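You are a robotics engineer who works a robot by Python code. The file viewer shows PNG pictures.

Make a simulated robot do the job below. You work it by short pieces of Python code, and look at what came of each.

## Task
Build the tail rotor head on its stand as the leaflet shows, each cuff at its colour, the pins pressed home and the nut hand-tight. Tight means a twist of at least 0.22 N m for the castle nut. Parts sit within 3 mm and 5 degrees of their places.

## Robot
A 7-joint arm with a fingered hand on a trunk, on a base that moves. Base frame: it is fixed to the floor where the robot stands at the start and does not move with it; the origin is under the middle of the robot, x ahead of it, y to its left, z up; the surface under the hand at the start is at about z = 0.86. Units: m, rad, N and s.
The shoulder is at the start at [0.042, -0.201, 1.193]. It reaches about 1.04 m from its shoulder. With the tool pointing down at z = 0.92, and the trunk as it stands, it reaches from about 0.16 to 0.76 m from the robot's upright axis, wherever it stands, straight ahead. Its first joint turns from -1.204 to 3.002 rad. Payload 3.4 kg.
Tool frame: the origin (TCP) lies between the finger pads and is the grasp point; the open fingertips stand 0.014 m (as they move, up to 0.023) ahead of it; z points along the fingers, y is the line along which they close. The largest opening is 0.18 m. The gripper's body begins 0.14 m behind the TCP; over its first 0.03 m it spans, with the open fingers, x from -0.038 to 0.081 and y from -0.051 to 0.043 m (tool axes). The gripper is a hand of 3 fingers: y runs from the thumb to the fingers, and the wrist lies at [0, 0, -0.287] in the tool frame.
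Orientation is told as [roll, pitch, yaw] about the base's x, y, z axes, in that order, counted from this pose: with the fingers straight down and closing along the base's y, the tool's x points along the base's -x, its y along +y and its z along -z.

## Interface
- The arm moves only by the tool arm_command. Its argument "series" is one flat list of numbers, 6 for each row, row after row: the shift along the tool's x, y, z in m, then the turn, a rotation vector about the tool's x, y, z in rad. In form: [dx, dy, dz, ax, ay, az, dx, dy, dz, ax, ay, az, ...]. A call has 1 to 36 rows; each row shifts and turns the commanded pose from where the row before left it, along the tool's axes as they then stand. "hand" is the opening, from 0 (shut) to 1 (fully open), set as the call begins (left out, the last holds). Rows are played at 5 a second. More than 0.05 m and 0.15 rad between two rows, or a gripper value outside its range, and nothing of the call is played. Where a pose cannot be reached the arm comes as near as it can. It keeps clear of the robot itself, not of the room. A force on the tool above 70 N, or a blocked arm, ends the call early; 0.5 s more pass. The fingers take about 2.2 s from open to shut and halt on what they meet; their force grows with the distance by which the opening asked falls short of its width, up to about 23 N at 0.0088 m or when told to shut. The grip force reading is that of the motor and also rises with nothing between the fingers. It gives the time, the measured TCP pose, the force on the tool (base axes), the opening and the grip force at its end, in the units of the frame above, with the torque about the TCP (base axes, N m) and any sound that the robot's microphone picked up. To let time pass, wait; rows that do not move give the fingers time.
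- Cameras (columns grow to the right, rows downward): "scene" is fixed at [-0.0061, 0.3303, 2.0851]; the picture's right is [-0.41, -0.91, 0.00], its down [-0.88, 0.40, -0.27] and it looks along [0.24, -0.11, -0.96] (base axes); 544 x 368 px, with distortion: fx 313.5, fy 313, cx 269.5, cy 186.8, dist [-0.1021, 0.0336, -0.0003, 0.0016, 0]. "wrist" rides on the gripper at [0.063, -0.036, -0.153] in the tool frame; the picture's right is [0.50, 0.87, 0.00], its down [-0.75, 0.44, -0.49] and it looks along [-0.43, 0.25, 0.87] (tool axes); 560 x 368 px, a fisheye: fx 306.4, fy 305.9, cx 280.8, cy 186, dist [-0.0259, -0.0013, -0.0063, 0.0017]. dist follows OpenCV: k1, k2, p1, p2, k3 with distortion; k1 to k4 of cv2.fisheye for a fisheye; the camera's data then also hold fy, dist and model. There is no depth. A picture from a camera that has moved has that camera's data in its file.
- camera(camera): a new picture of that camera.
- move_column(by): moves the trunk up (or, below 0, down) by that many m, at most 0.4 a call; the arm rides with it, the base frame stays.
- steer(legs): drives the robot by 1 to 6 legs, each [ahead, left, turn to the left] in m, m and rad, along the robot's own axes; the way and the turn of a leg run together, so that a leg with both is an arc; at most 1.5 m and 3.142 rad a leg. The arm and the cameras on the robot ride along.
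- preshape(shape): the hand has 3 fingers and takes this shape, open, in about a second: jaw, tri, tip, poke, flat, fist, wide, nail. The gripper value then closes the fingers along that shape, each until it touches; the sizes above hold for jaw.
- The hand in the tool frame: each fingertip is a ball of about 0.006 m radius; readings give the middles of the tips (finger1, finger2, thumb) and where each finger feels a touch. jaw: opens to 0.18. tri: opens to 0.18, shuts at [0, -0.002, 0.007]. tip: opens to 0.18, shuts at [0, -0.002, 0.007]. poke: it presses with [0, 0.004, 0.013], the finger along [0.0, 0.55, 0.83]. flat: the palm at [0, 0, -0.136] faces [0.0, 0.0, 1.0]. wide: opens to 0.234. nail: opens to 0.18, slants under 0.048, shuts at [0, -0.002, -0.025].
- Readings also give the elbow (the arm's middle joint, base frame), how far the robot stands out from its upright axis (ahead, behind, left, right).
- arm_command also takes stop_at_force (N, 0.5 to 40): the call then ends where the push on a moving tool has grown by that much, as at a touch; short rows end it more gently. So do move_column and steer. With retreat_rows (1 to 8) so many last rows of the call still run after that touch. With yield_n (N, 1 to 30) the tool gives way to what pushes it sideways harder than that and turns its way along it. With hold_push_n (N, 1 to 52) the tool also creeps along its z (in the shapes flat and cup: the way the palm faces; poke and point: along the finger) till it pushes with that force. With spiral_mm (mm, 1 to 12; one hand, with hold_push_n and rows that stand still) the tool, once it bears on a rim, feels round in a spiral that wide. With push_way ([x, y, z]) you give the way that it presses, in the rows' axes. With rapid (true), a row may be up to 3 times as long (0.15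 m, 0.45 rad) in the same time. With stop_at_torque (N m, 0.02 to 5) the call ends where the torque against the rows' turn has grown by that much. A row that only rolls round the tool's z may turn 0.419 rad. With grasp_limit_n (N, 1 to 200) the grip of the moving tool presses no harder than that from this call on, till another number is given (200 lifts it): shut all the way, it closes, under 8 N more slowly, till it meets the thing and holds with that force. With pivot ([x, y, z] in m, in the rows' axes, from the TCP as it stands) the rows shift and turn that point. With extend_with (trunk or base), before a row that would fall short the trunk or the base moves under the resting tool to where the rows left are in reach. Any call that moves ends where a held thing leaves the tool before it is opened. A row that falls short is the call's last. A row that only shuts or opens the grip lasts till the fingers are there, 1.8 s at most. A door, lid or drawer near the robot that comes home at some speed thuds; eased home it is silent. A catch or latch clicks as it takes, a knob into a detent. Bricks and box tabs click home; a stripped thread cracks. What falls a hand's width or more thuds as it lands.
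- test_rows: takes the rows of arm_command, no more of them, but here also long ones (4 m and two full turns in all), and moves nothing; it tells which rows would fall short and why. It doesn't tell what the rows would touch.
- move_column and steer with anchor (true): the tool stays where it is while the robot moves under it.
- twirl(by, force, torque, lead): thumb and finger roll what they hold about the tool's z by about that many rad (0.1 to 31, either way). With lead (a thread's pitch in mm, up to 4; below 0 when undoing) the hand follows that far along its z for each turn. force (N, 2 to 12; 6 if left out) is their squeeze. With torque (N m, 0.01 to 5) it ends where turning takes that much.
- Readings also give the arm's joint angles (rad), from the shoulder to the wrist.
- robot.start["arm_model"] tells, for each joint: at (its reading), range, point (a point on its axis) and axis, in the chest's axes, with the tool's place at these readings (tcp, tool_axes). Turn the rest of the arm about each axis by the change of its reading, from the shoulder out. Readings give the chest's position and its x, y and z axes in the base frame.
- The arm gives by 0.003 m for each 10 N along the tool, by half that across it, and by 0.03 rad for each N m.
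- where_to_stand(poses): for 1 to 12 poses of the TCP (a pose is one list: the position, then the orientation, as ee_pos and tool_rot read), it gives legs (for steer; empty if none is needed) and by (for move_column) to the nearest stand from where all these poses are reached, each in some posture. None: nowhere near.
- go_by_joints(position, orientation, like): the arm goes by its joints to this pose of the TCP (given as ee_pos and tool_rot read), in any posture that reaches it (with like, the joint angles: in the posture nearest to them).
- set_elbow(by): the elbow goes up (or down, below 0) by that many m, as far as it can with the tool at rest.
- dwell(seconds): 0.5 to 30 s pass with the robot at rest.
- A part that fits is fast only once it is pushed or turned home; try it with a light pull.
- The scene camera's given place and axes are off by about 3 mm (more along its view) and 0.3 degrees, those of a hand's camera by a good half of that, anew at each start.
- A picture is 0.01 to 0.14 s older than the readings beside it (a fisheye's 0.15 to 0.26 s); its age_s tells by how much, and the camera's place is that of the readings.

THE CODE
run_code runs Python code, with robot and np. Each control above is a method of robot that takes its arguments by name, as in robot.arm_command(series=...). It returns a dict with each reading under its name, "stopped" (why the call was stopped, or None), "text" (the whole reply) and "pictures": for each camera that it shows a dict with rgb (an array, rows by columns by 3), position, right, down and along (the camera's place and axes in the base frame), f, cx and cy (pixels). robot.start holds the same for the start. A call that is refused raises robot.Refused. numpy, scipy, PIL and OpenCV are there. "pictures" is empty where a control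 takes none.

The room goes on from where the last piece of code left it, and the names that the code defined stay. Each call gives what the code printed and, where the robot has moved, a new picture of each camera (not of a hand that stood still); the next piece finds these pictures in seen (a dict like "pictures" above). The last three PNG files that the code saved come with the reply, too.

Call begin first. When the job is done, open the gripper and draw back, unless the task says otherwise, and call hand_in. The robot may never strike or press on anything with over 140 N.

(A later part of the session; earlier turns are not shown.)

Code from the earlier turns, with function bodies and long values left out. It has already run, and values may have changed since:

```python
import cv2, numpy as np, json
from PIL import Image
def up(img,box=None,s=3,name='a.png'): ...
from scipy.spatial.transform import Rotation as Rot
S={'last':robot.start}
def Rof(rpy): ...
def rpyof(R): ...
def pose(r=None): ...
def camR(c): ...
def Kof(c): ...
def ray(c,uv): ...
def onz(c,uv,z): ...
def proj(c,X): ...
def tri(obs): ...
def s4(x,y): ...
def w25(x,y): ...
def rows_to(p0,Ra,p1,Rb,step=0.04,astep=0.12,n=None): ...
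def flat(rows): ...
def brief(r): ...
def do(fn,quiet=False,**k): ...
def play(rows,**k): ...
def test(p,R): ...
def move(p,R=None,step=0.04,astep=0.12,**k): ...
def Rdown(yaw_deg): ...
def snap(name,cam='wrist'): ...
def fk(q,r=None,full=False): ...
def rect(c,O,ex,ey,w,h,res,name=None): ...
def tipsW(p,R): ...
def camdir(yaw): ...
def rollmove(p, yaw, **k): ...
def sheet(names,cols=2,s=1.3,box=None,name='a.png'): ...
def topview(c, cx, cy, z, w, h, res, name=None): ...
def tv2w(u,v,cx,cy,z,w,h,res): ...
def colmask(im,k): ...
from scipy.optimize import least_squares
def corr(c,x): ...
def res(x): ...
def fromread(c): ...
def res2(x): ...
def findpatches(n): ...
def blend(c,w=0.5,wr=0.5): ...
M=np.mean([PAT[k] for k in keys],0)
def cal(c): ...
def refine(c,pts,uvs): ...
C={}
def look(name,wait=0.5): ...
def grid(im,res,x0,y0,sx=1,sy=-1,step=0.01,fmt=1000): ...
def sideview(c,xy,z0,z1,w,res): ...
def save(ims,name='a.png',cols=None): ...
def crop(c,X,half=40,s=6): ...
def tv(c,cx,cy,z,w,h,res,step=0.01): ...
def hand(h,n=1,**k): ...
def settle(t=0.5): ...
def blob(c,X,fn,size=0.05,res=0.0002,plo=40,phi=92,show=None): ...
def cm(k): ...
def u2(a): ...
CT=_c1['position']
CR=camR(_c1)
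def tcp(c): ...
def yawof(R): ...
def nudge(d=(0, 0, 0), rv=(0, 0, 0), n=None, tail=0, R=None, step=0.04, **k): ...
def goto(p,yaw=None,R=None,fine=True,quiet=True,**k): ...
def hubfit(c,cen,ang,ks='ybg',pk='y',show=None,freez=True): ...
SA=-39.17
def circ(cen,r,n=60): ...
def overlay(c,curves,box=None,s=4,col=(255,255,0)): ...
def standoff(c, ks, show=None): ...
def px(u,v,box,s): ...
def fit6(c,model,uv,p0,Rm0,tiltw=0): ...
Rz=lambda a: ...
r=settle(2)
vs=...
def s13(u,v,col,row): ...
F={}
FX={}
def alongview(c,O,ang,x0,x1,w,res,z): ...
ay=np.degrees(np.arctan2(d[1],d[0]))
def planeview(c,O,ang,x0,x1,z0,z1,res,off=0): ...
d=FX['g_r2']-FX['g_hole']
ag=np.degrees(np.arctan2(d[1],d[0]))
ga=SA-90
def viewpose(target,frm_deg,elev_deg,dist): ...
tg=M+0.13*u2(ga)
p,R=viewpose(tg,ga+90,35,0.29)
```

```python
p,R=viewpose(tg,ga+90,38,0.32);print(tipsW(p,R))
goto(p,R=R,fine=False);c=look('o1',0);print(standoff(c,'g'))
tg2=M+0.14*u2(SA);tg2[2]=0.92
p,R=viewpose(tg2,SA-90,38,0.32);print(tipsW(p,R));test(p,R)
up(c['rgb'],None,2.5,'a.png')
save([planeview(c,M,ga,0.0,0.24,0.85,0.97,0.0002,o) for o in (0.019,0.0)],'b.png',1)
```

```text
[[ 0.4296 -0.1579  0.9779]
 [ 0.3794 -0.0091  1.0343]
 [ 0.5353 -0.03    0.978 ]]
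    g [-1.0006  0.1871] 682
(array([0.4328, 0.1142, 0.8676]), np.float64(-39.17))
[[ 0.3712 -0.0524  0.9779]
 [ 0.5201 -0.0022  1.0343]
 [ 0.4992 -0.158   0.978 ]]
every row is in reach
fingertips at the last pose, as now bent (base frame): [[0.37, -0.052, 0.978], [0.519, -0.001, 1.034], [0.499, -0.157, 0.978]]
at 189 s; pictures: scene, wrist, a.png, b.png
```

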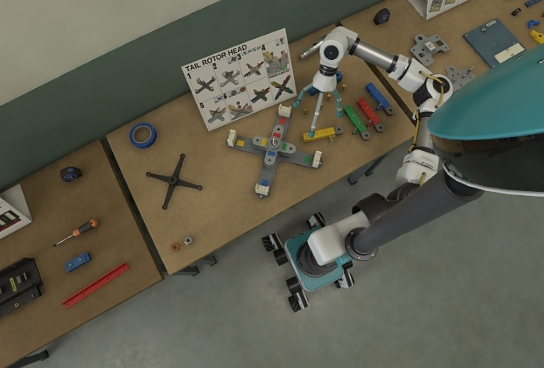

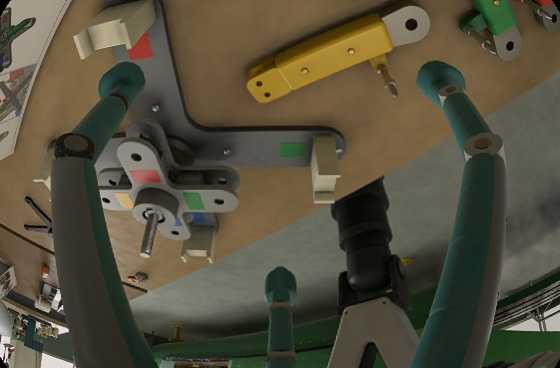

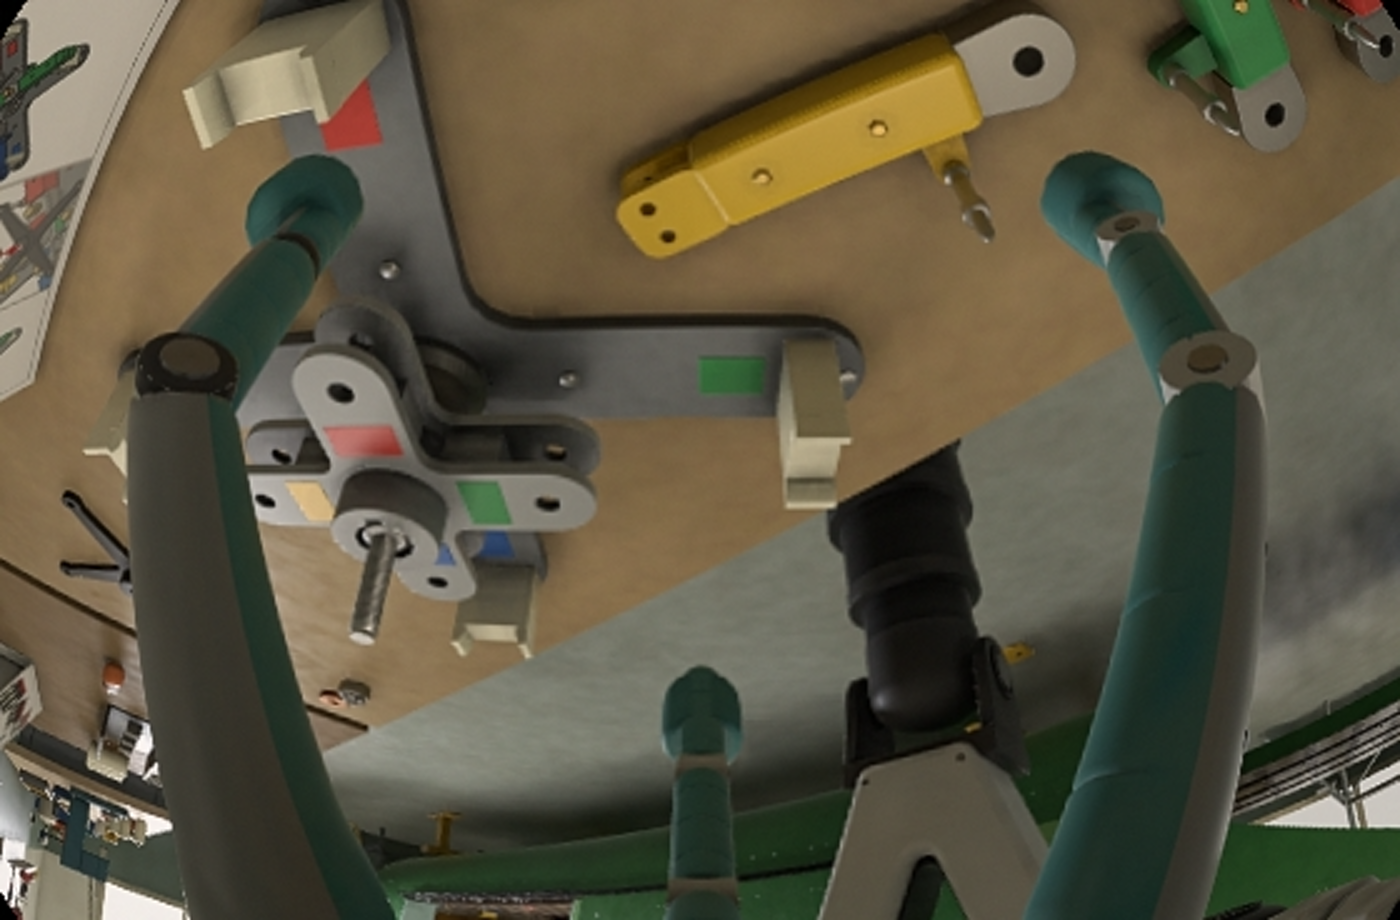

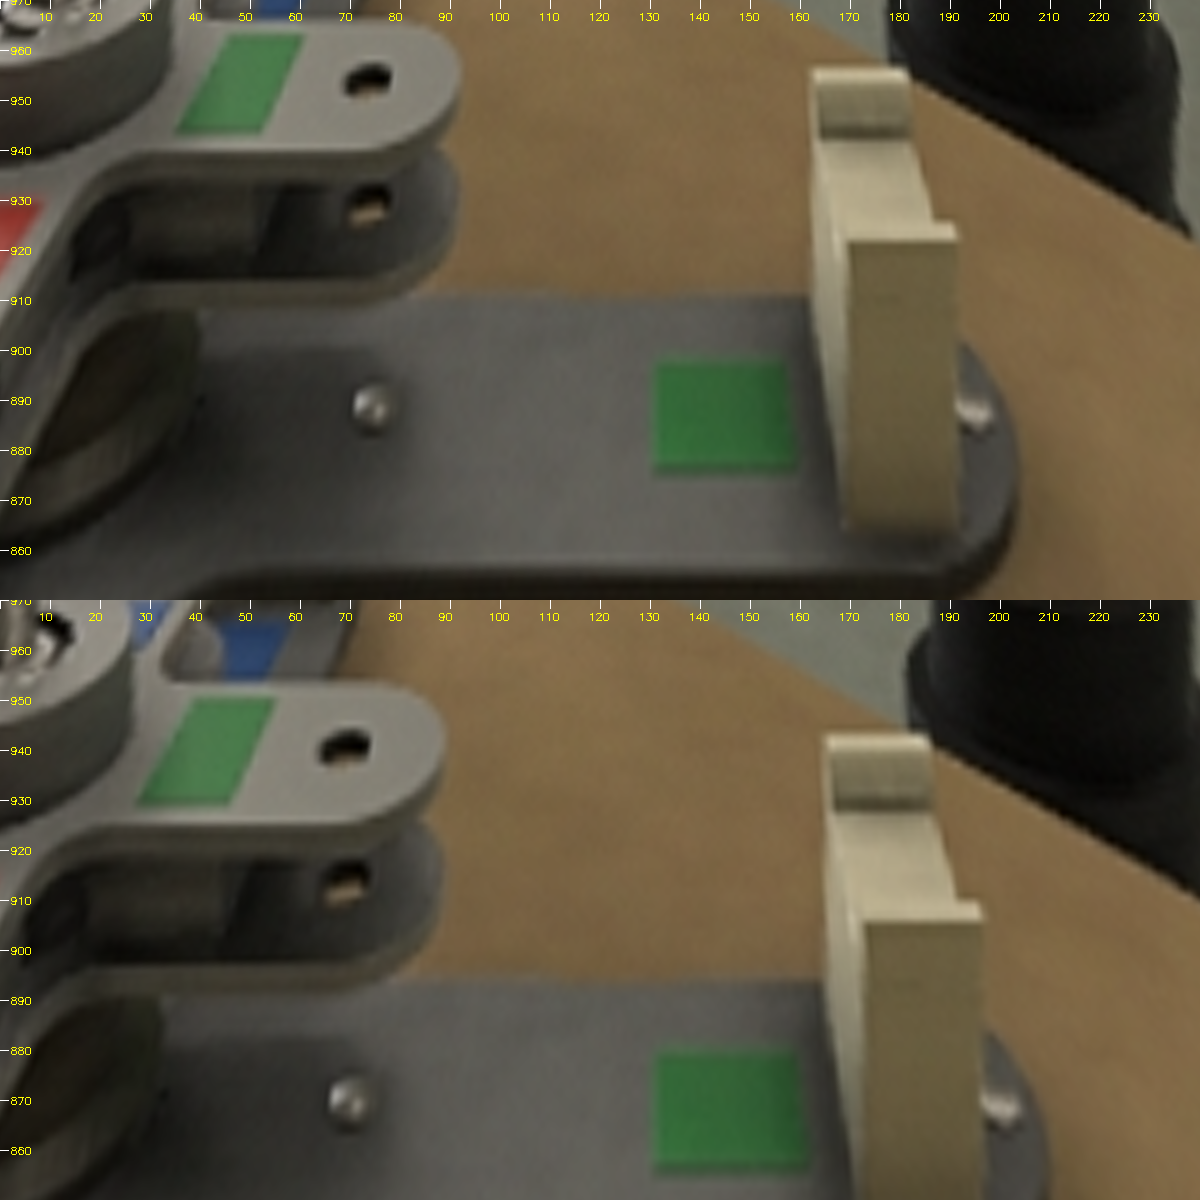

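```python
AR={'r':SA,'y':SA+90,'b':SA+180,'g':SA+270}
ims=[planeview(C[n],M+0.167*u2(AR[k]),AR[k]+90,-0.04,0.04,0.86,0.95,0.00018) for n,k in [('m135','b'),('m255','r'),('m315','r'),('n3','g'),('m75','y'),('g8','g')]]
save(ims,'a.png',3)
ims=[alongview(C[n],M,AR[k],0.14,0.22,0.08,0.00018,z) for z in (0.9145,0.9265) for n,k in [('n1','b'),('n5','r'),('n8','g')]]
save(ims,'b.png',3)
```

```text
at 189 s; pictures: a.png, b.png
```

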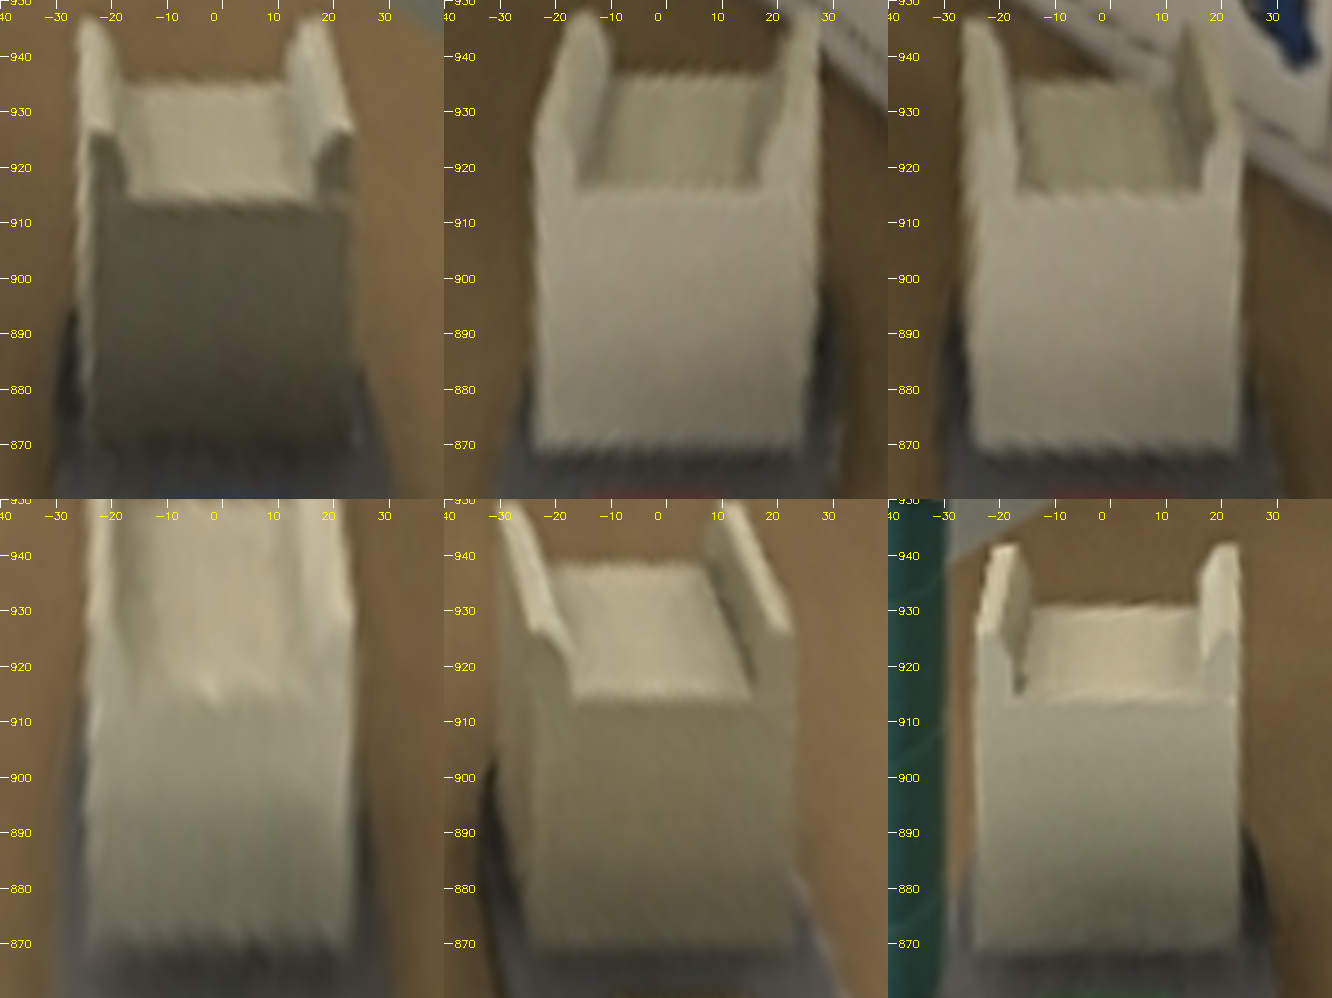

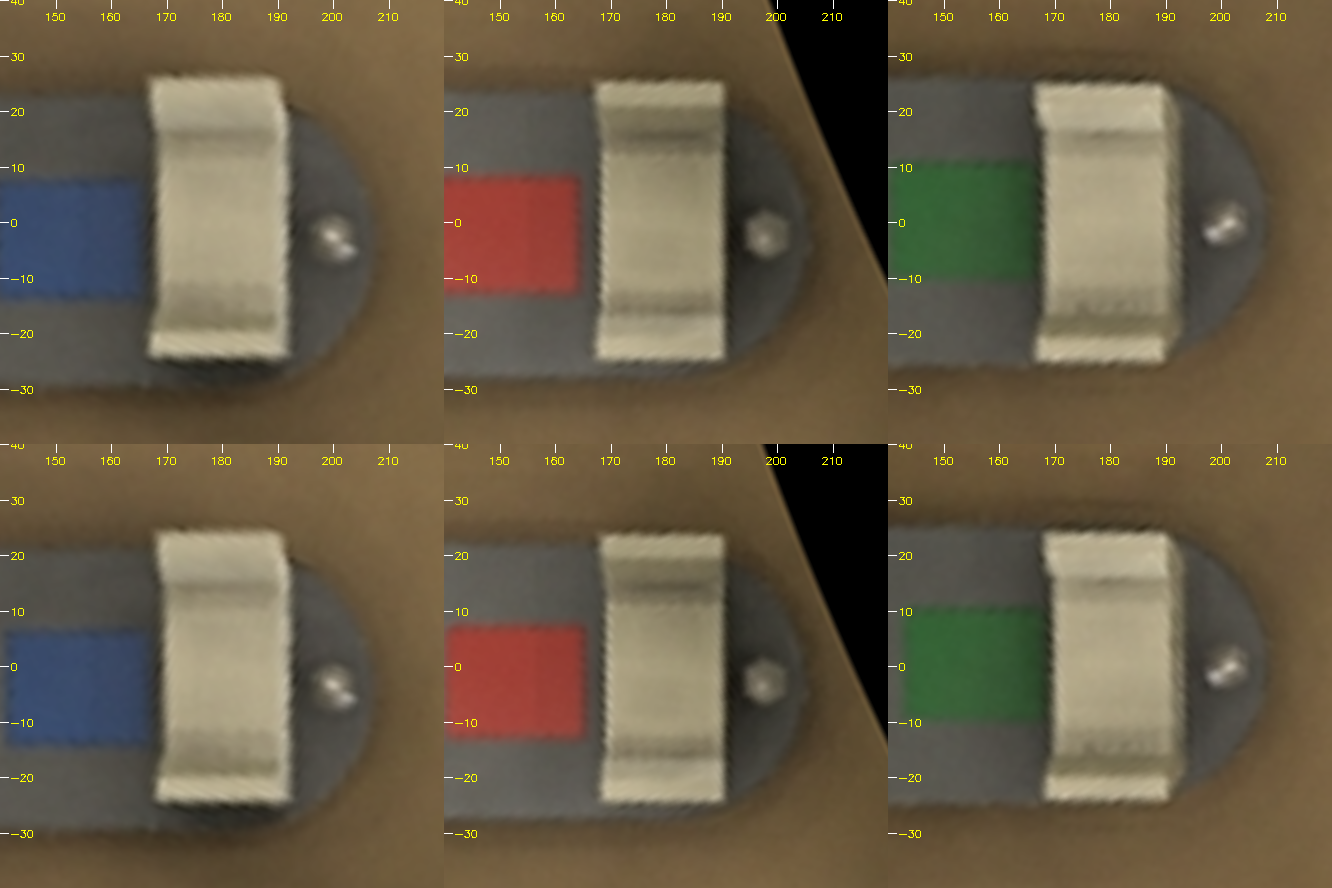

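```python
CU0={'y':(FX['y_hole'],80.0),'g':(FX['g_hole'],5.9),'r':(FX['r_hole'],6.6),'b':(FX['b_hole'],9.5)}
def darkrel(im):
    x=im.astype(float).max(2);return -x
CUV={'y':['c1','c5','c4','o1'],'g':['c1','c2','c3','c4'],'r':['c2','c3','c4'],'b':['c2','c3']}
sh=[];CU={}
for k,(O,a) in CU0.items():
    out=[]
    for m,size in [((0,0,0.8765),0.024),((0.146,0.007,0.884),0.013),((0.146,-0.007,0.884),0.013)]:
        X=np.r_[O[:2],0]+Rz(a)@np.array(m);o=[]
        for n in CUV[k]:
            uv=proj(C[n],X)
            if not(8<uv[0]<552 and 6<uv[1]<360): continue
            b=blob(C[n],X,darkrel,size,res=size/100,plo=40,phi=95,show=sh)
            if b is not None: o.append((C[n],b[1]))
        if len(o)>1: Xt,e=tri(o);print(k,m,Xt,np.abs(e).max(),len(o))
        else: Xt=onz(o[0][0],o[0][1],m[2]);print(k,m,Xt,'single')
        out.append(Xt)
    d=(out[1]+out[2])/2-out[0];CU[k]=(out[0],np.degrees(np.arctan2(d[1],d[0])));print(k,CU[k],d,np.hypot(*d[:2]),np.linalg.norm(out[1]-out[2]))
save([s[:99,:99] for s in sh],'a.png',12)
```

```text
y (0, 0, 0.8765) [ 0.4088 -0.1796  0.8764] 0.5 4
y (0.146, 0.007, 0.884) [ 0.4267 -0.0343  0.8828] 0.4 4
y (0.146, -0.007, 0.884) [ 0.4406 -0.0368  0.8826] 0.4 4
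y (array([ 0.4088, -0.1796,  0.8764]), np.float64(80.19969479410467)) [0.0249 0.144  0.0063] 0.1461598501269561 0.014110390787160533
g (0, 0, 0.8765) [ 0.3368 -0.273   0.8765] 0.4 4
g (0.146, 0.007, 0.884) [ 0.4811 -0.2514  0.883 ] 0.5 4
g (0.146, -0.007, 0.884) [ 0.4825 -0.2653  0.8832] 0.5 4
g (array([ 0.3368, -0.273 ,  0.8765]), np.float64(5.76719543729538)) [0.145  0.0146 0.0066] 0.1457508016506819 0.01401195946520611
r (0, 0, 0.8765) [ 0.3442 -0.3474  0.8761] 0.3 3
r (0.146, 0.007, 0.884) [ 0.4887 -0.3257  0.8829] 0.4 3
r (0.146, -0.007, 0.884) [ 0.49   -0.3397  0.8829] 0.3 3
r (array([ 0.3442, -0.3474,  0.8761]), np.float64(5.78793161421347)) [0.1452 0.0147 0.0068] 0.1459047085633792 0.014036549162379735
b (0, 0, 0.8765) [ 0.3996 -0.431   0.877 ] 0.1 2
b (0.146, 0.007, 0.884) [ 0.542  -0.3995  0.884 ] single
b (0.146, -0.007, 0.884) [ 0.5441 -0.4133  0.884 ] single
b (array([ 0.3996, -0.431 ,  0.877 ]), np.float64(9.752153661957411)) [0.1435 0.0247 0.007 ] 0.1455739243382539 0.013889725242569838
at 189 s; pictures: a.png
```

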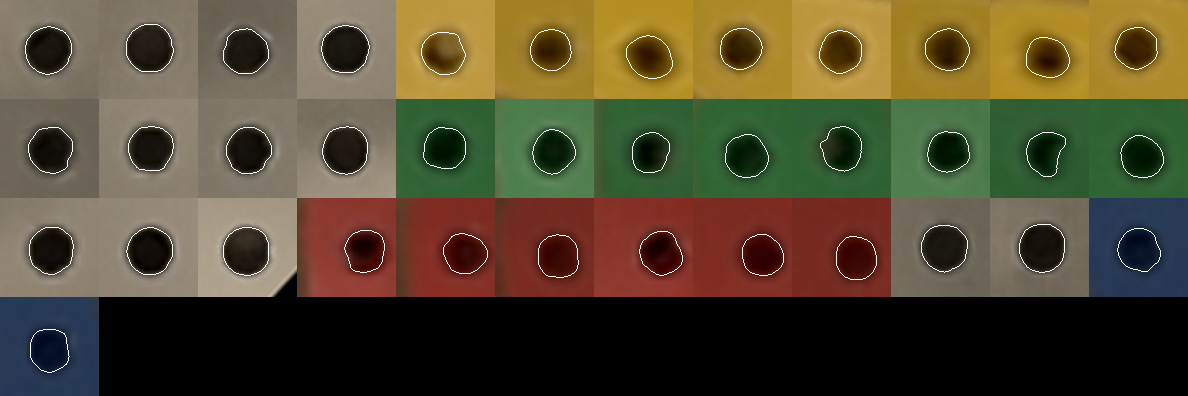

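```python
def cuffcurves(O,Rc):
    L=lambda a,b,n=30:np.linspace(a,b,n)
    m=[circ([0,0,0.0164],0.0055,24),circ([0,0,0.0164],0.018,40),circ([0.146,0.007,0.023],0.0027,12),circ([0.146,-0.007,0.023],0.0027,12),L([0.0395,0.0355,0.008],[0.0395,0.0355,0.06],14),np.array([[0.06,0,0.0255],[0.104,0,0.0255]])]
    return [O+x@Rc.T for x in m]
def cuff_approach(k,xg=0.063):
    O,a=CU[k];g=np.r_[O[:2],0]+Rz(a)@np.array([xg,-0.0068,0])
    goto([g[0],g[1],1.0],a+180,fine=False)
    hand(0.42,quiet=True)
    goto([g[0],g[1],0.935],a+180)
    c=look('ca',0)
    return g,c
p,R=pose();goto(p+[0,-0.05,0.03],150,fine=False)
g,c=cuff_approach('b')
print(g,tcp(c)[0],S['last']['joint angles'])
Image.fromarray(overlay(c,cuffcurves(np.r_[CU['b'][0][:2],0.86],Rz(CU['b'][1])),None,2.5)).save('a.png')
```

```text
[ 0.4628 -0.4271  0.    ] [ 0.4639 -0.4267  0.9355] [1.677, 1.365, -1.518, 1.464, -1.578, 1.658, -1.642]
at 199 s; pictures: scene, wrist, a.png
```

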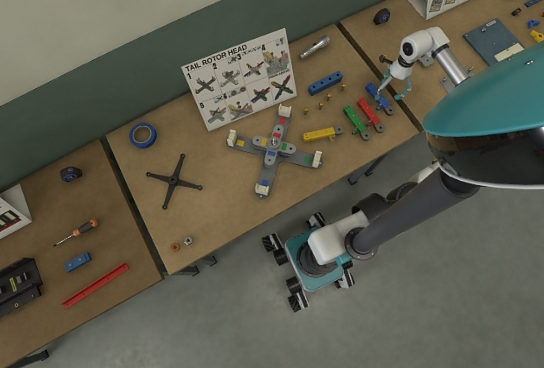

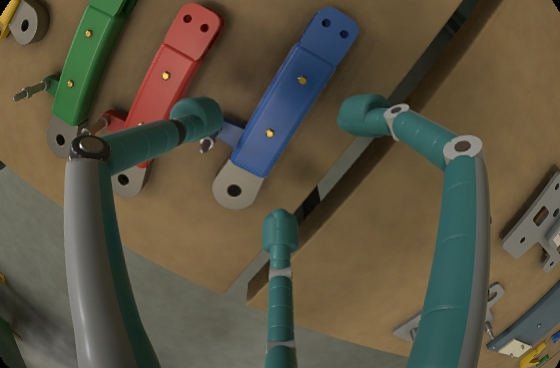

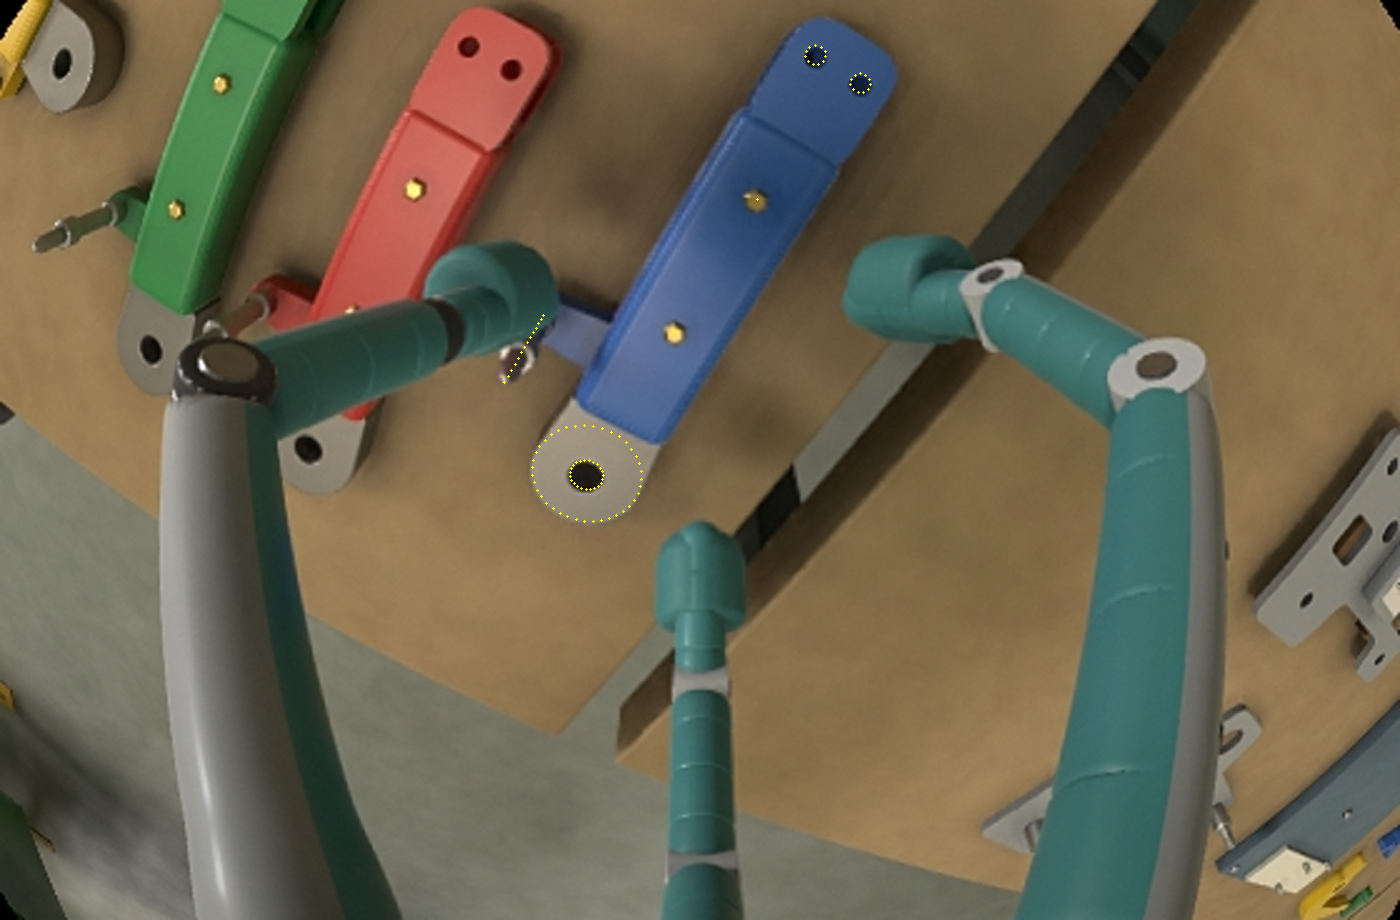

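```python
def descend_to(p,R=None,f=3,step=0.004,quiet=True,**k):
    p1,R1=tcp(look('_'))
    d=np.array(p)-p1
    rv=Rot.from_matrix(R@R1.T).as_rotvec() if R is not None else np.zeros(3)
    r=nudge(d,rv,n=int(min(34,max(1,np.ceil(np.linalg.norm(d)/step)))),stop_at_force=f,R=R1,quiet=quiet,**k)
    return r
r=descend_to([g[0],g[1],0.8835],Rdown(CU['b'][1]+180))
c=look('cb');print(tcp(c)[0])
r=hand(0,3);print(r['fingertips']);c=look('cc')
sheet(['cb','cc'],2,1.4)
```

```text
[ 0.4613 -0.4258  0.8828]
t 206.0 pos [0.4614, -0.4242, 0.8821] rot [-0.001, -0.005, -2.973] F [0.3, 1.0, -0.7] T [0.02, 0.01, 0.02] w 0.0336 gf 23.0 stop None
   | mean force: [0.07, -0.23, 0.01]
   | touch: [[0.003, 0.0113, 0.0038], [-0.0047, 0.0109, 0.005], [-0.0004, -0.0223, 0.0082]]
   | joints allow a turn about the tool's z of: [4.538, -1.222]
[[0.0033, 0.0144, 0.0021], [-0.006, 0.0139, 0.0023], [-0.0003, -0.0247, 0.0069]]
at 207 s; pictures: scene, wrist, a.png
```

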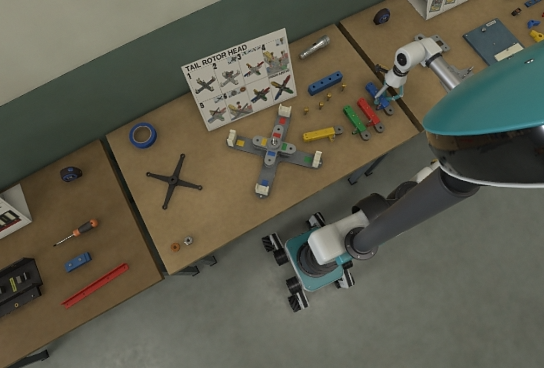

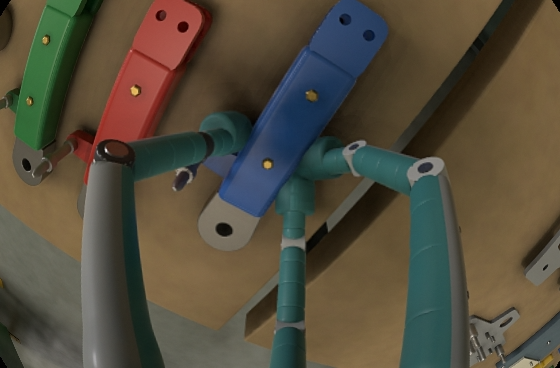

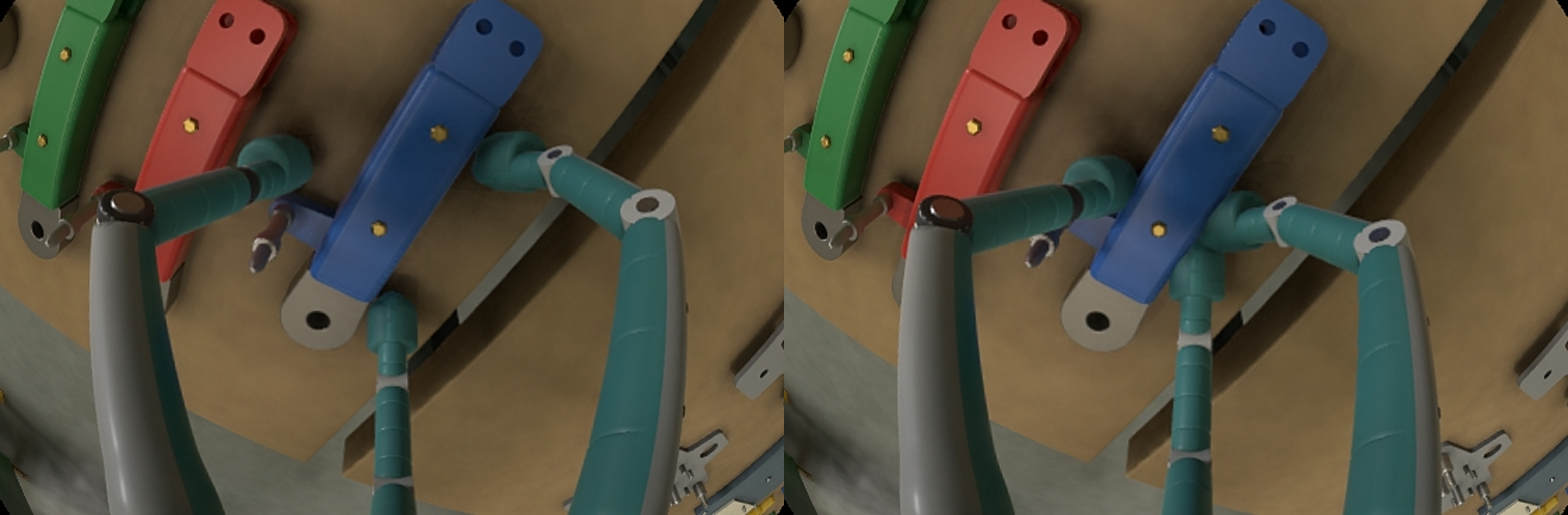

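```python
def cufffit(c,O,Rc,show=None,post=None):
    mod=[];uv=[]
    for m,size in [((0,0,0.0164),0.024),((0.146,0.007,0.023),0.013),((0.146,-0.007,0.023),0.013)]:
        b=blob(c,O+Rc@np.array(m),darkrel,size,res=size/100,plo=40,phi=95,show=show);mod.append(m);uv.append(b[1])
    return mod,uv
r=nudge([0,0,0.012],n=4);r=settle(1);brief(r);print(r['fingertips']);c=look('cd',0)
p,R=tcp(c);p0,R0_=tcp(C['cc'])
O=np.r_[CU['b'][0][:2],0.86];Rc=Rz(CU['b'][1])
OT=R0_.T@(O-p0);RT=R0_.T@Rc
save([overlay(C['cc'],cuffcurves(O,Rc),(150,0,420,270),3),overlay(c,cuffcurves(p+R@OT,R@RT),(150,0,420,270),3)],'a.png')
```

```text
t 207.8 pos [0.461, -0.4257, 0.8957] rot [-0.001, -0.005, -2.973] F [0.6, -0.1, -3.6] T [-0.06, 0.04, 0.02] w 0.0331 gf 22.9 stop None
   | touch: [[0.002, 0.0113, 0.0042], [-0.0045, 0.0114, 0.0041], [0.0001, -0.0218, 0.0072]]
   | joints allow a turn about the tool's z of: [4.538, -1.222]
t 208.8 pos [0.4611, -0.4257, 0.8957] rot [-0.001, -0.005, -2.973] F [1.0, 0.6, -3.4] T [-0.02, 0.02, -0.02] w 0.0332 gf 23.0 stop None
   | mean force: [-0.05, 0.1, -3.45]
   | touch: [[0.0018, 0.0102, 0.0044], [-0.0047, 0.0102, 0.0031], [0.0, -0.0223, 0.0074]]
[[0.0024, 0.0128, 0.0023], [-0.0066, 0.0134, 0.0026], [-0.0003, -0.0247, 0.0069]]
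at 209 s; pictures: scene, wrist, a.png
```

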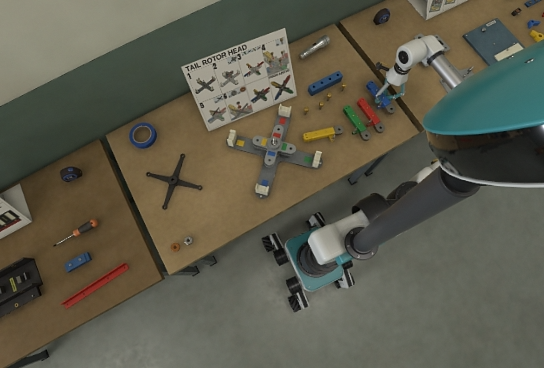

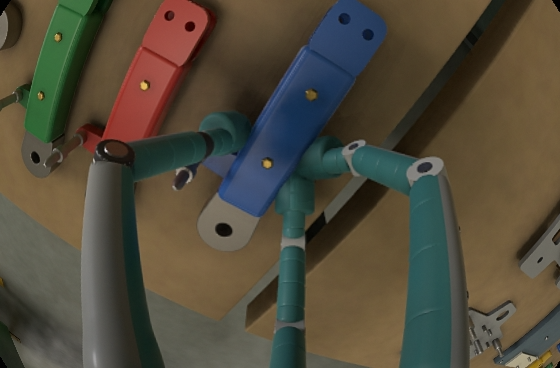

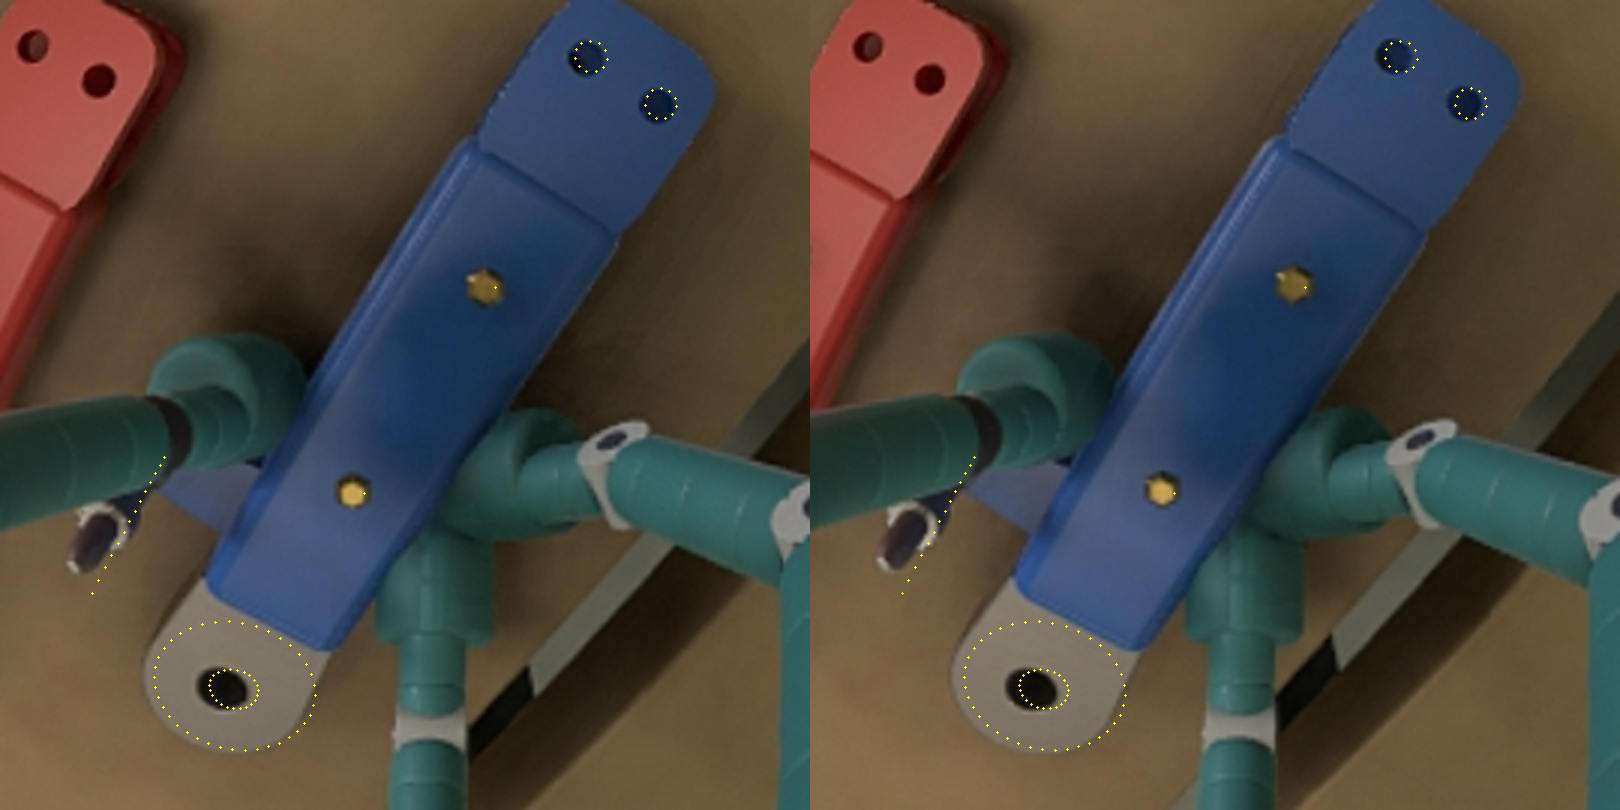

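```python
def zoom(c,X,half=18,s=10):
    u,v=np.round(proj(c,X)).astype(int)
    im=cv2.copyMakeBorder(c['rgb'],100,100,100,100,cv2.BORDER_CONSTANT)[v+100-half:v+100+half,u+100-half:u+100+half]
    im=cv2.resize(im,None,fx=s,fy=s,interpolation=cv2.INTER_CUBIC)
    for k in range(u-half,u+half):
        if k%5==0: x=int((k-u+half+.5)*s);cv2.line(im,(x,0),(x,6),(255,255,0),1);cv2.putText(im,str(k),(x-11,17),0,0.35,(255,255,0),1)
    for k in range(v-half,v+half):
        if k%5==0: y=int((k-v+half+.5)*s);cv2.line(im,(0,y),(6,y),(255,255,0),1);cv2.putText(im,str(k),(8,y+4),0,0.35,(255,255,0),1)
    return im
def cuffW(k): return np.r_[CU[k][0][:2],0.86],Rz(CU[k][1])
ims=[]
for k,n in [('g','ca'),('g','cb'),('g','c3'),('y','o1'),('y','c1'),('r','c2')]:
    O_,R_=cuffW(k);ims.append(sideview(C[n],O_+R_@np.array([0.0395,0.0355,0]),0.85,0.94,0.04,0.00015))
save(ims,'a.png')
save([zoom(C[n],O+Rc@np.array([0.0395,0.0355,0.053]),20,9) for n in ('ca','cb','cc')]+[zoom(c,p+R@(OT+RT@np.array([0.0395,0.0355,0.053])),20,9)],'b.png')
```

```text
at 209 s; pictures: a.png, b.png
```

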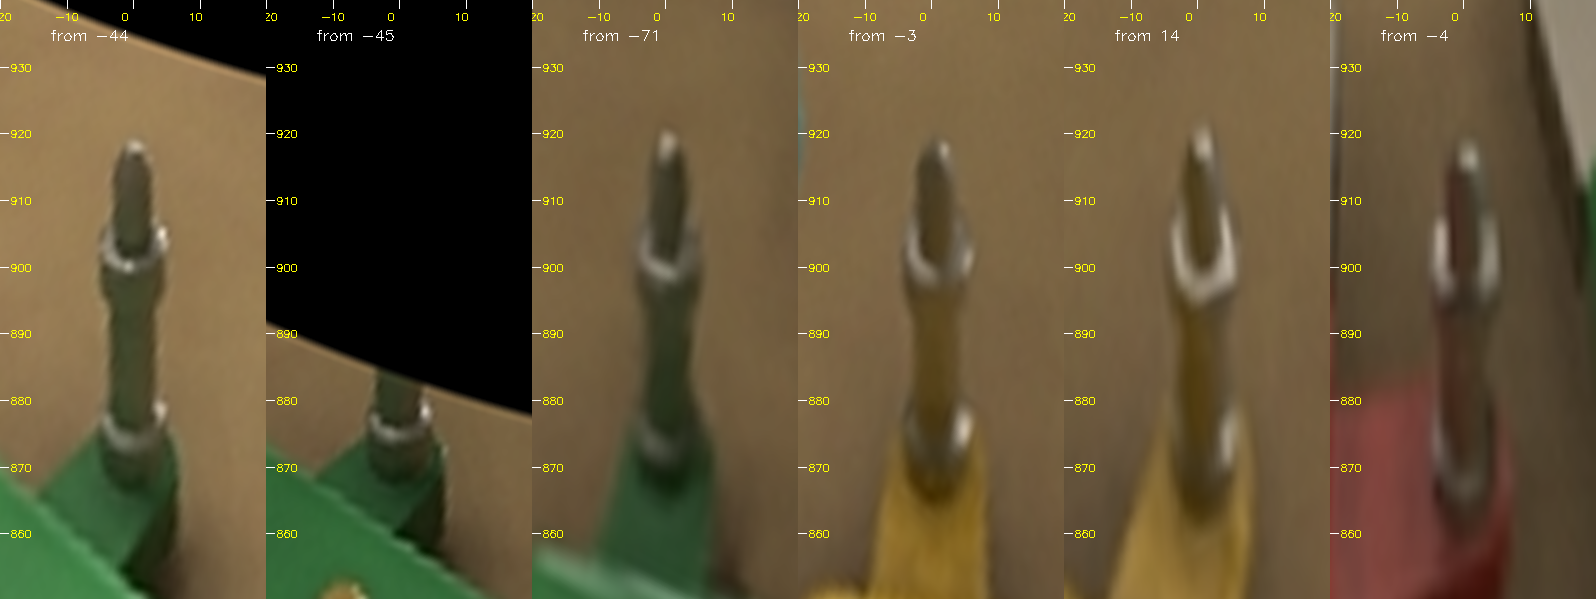

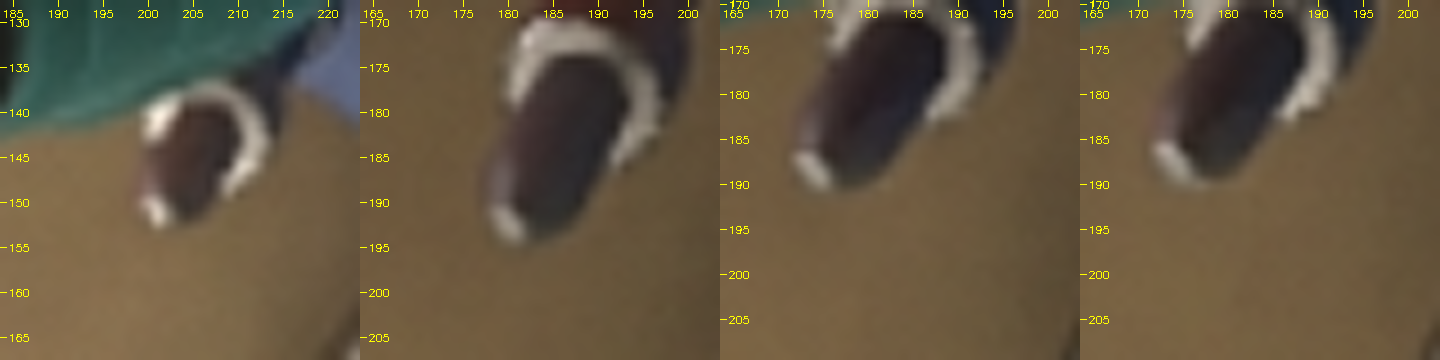

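```python
def rivf(k):
    if k=='y': return lambda im: np.abs(im.astype(float)-np.median(im.reshape(-1,3),0)).sum(2)
    return lambda im: np.abs(im.astype(float)/im.astype(float).sum(2,keepdims=True).clip(1)-np.median((im.astype(float)/im.astype(float).sum(2,keepdims=True).clip(1)).reshape(-1,3),0)).sum(2)
FE=[((0,0,0.0164),0.024,'d'),((0.146,0.007,0.023),0.014,'d'),((0.146,-0.007,0.023),0.014,'d'),((0.06,0,0.0255),0.016,'r'),((0.104,0,0.0255),0.016,'r')]
def cuffpts(c,O,Rc,k,show=None):
    uv=[]
    for m,size,t in FE:
        X=O+Rc@np.array(m)
        for it in range(2):
            b=blob(c,X,darkrel if t=='d' else rivf(k),size,res=size/100,plo=40,phi=95,show=show if it else None);X=b[0]
        uv.append(b[1])
    return uv
def trackpatch(c0,uv0,c1,guess,h=9,srch=14):
    s=4
    def sub(c,uv,h): return cv2.resize(cv2.getRectSubPix(c['rgb'],(2*h+1,2*h+1),(float(uv[0]),float(uv[1]))),None,fx=s,fy=s,interpolation=cv2.INTER_CUBIC)
    T=sub(c0,uv0,h);I=sub(c1,guess,h+srch)
    r=cv2.matchTemplate(I,T,cv2.TM_CCOEFF_NORMED);_,mx,_,l=cv2.minMaxLoc(r)
    return np.array(guess)+np.array(l)/s-srch,mx
def cuff_inhand(k,nb,na,show=None):
    cb,ca=C[nb],C[na];O,Rc=cuffW(k)
    mod=[np.array(f[0]) for f in FE]
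    uvb=cuffpts(cb,O,Rc,k,show)
    # flat on the bench before the grasp
    def f(x): return np.r_[(proj(cb,x[:3]+np.array(mod)@Rz(x[3]).T)-uvb).ravel(),(x[2]-0.86)*300]
    s=least_squares(f,np.r_[O,CU[k][1]],x_scale=[.001]*3+[1]);O=s.x[:3];Rc=Rz(s.x[3]);print('flat',s.x,s.fun.round(1))
    mod=[Rc.T@(onz(cb,u,O[2]+m[2])-O) for u,m in zip(uvb,mod)]
    post=np.array([0.0395,0.036,0.048]);upb=proj(cb,O+Rc@post)
    pb,Rb=tcp(cb);pa,Ra=tcp(ca);O1=pa+Ra@Rb.T@(O-pb);R1=Ra@Rb.T@Rc
    uva=cuffpts(ca,O1,R1,k,show);upa,sc=trackpatch(cb,upb,ca,upb)
    O2,R2,e=fit6(ca,mod+[post],uva+[upa],O1,R1)
    print('post',upb,upa,round(sc,2),'res',e[:-2].round(1))
    print('pose',O2,'roll,pitch,yaw',Rot.from_matrix(R2).as_euler('xyz',degrees=True),'hole in tool',Ra.T@(O2-pa))
    return Ra.T@(O2-pa),Ra.T@R2,mod+[post]
sh=[]
OT,RT,MOD=cuff_inhand('b','cb','cd',sh);save([s[:99,:99] for s in sh],'a.png',5)
_=cuff_inhand('b','cb','cc')
```

```text
flat [ 0.3988 -0.4309  0.8599  9.5926] [ 0.  -0.2  0.1 -0.  -0.2 -0.1 -0.1  0.2  0.1  0.1 -0. ]
post [185.4115 183.0277] [180.4115 179.2777] 0.92 res [-0.  -0.   0.  -0.  -0.1  0.   0.1 -0.  -0.   0.1 -0.   0. ]
pose [ 0.3982 -0.4293  0.8746] roll,pitch,yaw [-2.931   0.6869  8.9421] hole in tool [-0.0629 -0.0066  0.0211]
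flat [ 0.3988 -0.4309  0.8599  9.5926] [ 0.  -0.2  0.1 -0.  -0.2 -0.1 -0.1  0.2  0.1  0.1 -0. ]
post [185.4115 183.0277] [180.6615 180.0277] 0.92 res [-0.   0.  -0.  -0.  -0.   0.   0.1 -0.   0.   0.  -0.   0. ]
pose [ 0.3985 -0.4296  0.8605] roll,pitch,yaw [-2.9115  0.1055  8.8813] hole in tool [-0.0629 -0.0064  0.0217]
at 209 s; pictures: a.png
```

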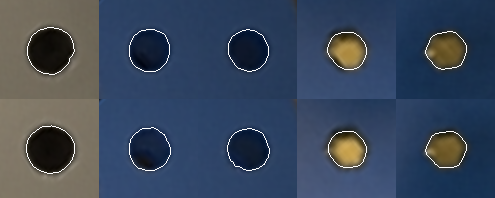

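```python
c=C['g9'];HZ=0.9402
pts=[];
for k in 'rybg':
    b=blob(c,np.r_[M[:2],HZ]+0.041*u2(AR[k]),cm(k),0.04,res=0.0003,plo=30,phi=85);pts.append(b[0]);print(k,b[0],round(b[2]))
pts=np.array(pts);print(pts.mean(0),[np.degrees(np.arctan2(*(pts[i]-pts[i+2])[1::-1])) for i in (0,1)],[np.linalg.norm(pts[i]-pts[i+2]) for i in (0,1)])
print(standoff(c,'b'))
ZF=0.9145
def cuff_target(k,off,tilt,lift):
    # off: mm-out offset of hole; tilt: outer end up (deg); lift: height of the tang tip's underside over the fork's floor
    Rc=Rz(AR[k])@Rot.from_euler('y',-tilt,degrees=True).as_matrix()
    O=np.r_[M[:2],ZF]+(0.068+off)*u2(AR[k]);O[2]+=lift+0.018*np.sin(np.radians(tilt))
    return O,Rc
def tool_for(O,Rc): R=Rc@RT.T;return O-R@OT,R
p,R=pose();goto([p[0],p[1],1.05],R=R,fine=False,step=0.02)
goto([0.33,0.0,1.06],R=Rz(40)@R,fine=False,step=0.025)
pt,Rt=tool_for(*cuff_target('b',0.044,4.5,0.0015));print(pt,np.degrees(rpyof(Rt)))
test(np.r_[pt[:2],1.05],Rt)
```

```text
r [0.4651 0.0874 0.9402] 532
y [0.4592 0.1453 0.9402] 528
b [0.4012 0.1396 0.9402] 538
g [0.4068 0.0816 0.9402] 526
[0.4331 0.1135 0.9402] [np.float64(-39.24620238685007), np.float64(50.536622659518514)] [np.float64(0.08246768652007307), np.float64(0.08243787222219845)]
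    b [-0.8064  0.1826] 705
(array([0.433 , 0.1142, 0.8676]), np.float64(-39.17))
[0.3042 0.2287 0.9436] [ -2.941    4.9908 -38.5131]
every row is in reach
fingertips at the last pose, as now bent (base frame): [[0.308, 0.24, 1.047], [0.314, 0.236, 1.047], [0.286, 0.209, 1.044]]
at 217 s; pictures: scene, wrist
```

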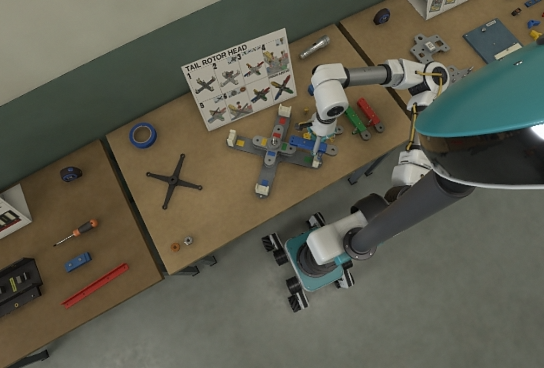

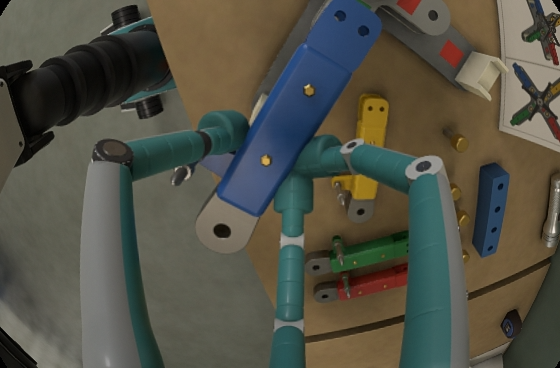

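```python
def cuff_refit(k,c,ref='cb',verbose=True,usehole=True):
    global OT,RT
    p,R=tcp(c);O1=p+R@OT;R1=R@RT
    uv=cuffpts(c,O1,R1,k)
    upb=POSTUV;upa,sc=trackpatch(C[ref],upb,c,proj(c,O1+R1@MOD[-1]),h=7,srch=8)
    mod=list(MOD);uv=uv+[upa]
    if not usehole: mod=mod[1:];uv=uv[1:]
    O2,R2,e=fit6(c,mod,uv,O1,R1)
    OT=R.T@(O2-p);RT=R.T@R2
    if verbose: print('in hand',OT,Rot.from_matrix(Rdown(180)@RT).as_euler('xyz',degrees=True),'res',np.abs(e).max().round(2),'post',round(sc,2))
    return O2,R2
POSTUV=np.array([185.4115,183.0277])
OT,RT,MOD=cuff_inhand('b','cb','cd')
cuff_refit('b',C['cd'])
c=look('ce');cuff_refit('b',c);cuff_refit('b',c)
r=settle(3);brief(r);c=look('cf',0);cuff_refit('b',c);
```

```text
flat [ 0.3988 -0.4309  0.8599  9.5926] [ 0.  -0.2  0.1 -0.  -0.2 -0.1 -0.1  0.2  0.1  0.1 -0. ]
post [185.4115 183.0277] [180.4115 179.2777] 0.92 res [-0.  -0.   0.  -0.  -0.1  0.   0.1 -0.  -0.   0.1 -0.   0. ]
pose [ 0.3982 -0.4293  0.8746] roll,pitch,yaw [-2.931   0.6869  8.9421] hole in tool [-0.0629 -0.0066  0.0211]
in hand [-0.0629 -0.0066  0.0211] [-3.2117  0.4688 -0.6841] res 0.1 post 0.91
in hand [-0.0629 -0.0077  0.0183] [-3.2186  3.3564 -0.4059] res 0.34 post 0.89
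in hand [-0.0629 -0.0077  0.0183] [-3.1601  3.3317 -0.4058] res 0.31 post 0.89
t 220.5 pos [0.3292, -0.0022, 1.0603] rot [-0.003, -0.003, -2.273] F [-0.5, -0.9, -3.6] T [-0.02, 0.02, -0.03] w 0.0335 gf 22.7 stop None
   | mean force: [0.09, -0.18, -3.51]
   | touch: [[0.0026, 0.0092, 0.0041], [-0.0041, 0.0103, 0.0039], [0.0005, -0.0234, 0.0067]]
in hand [-0.063  -0.0073  0.0182] [-3.0758  3.4211 -0.4411] res 0.33 post 0.92
at 221 s; pictures: scene, wrist
```

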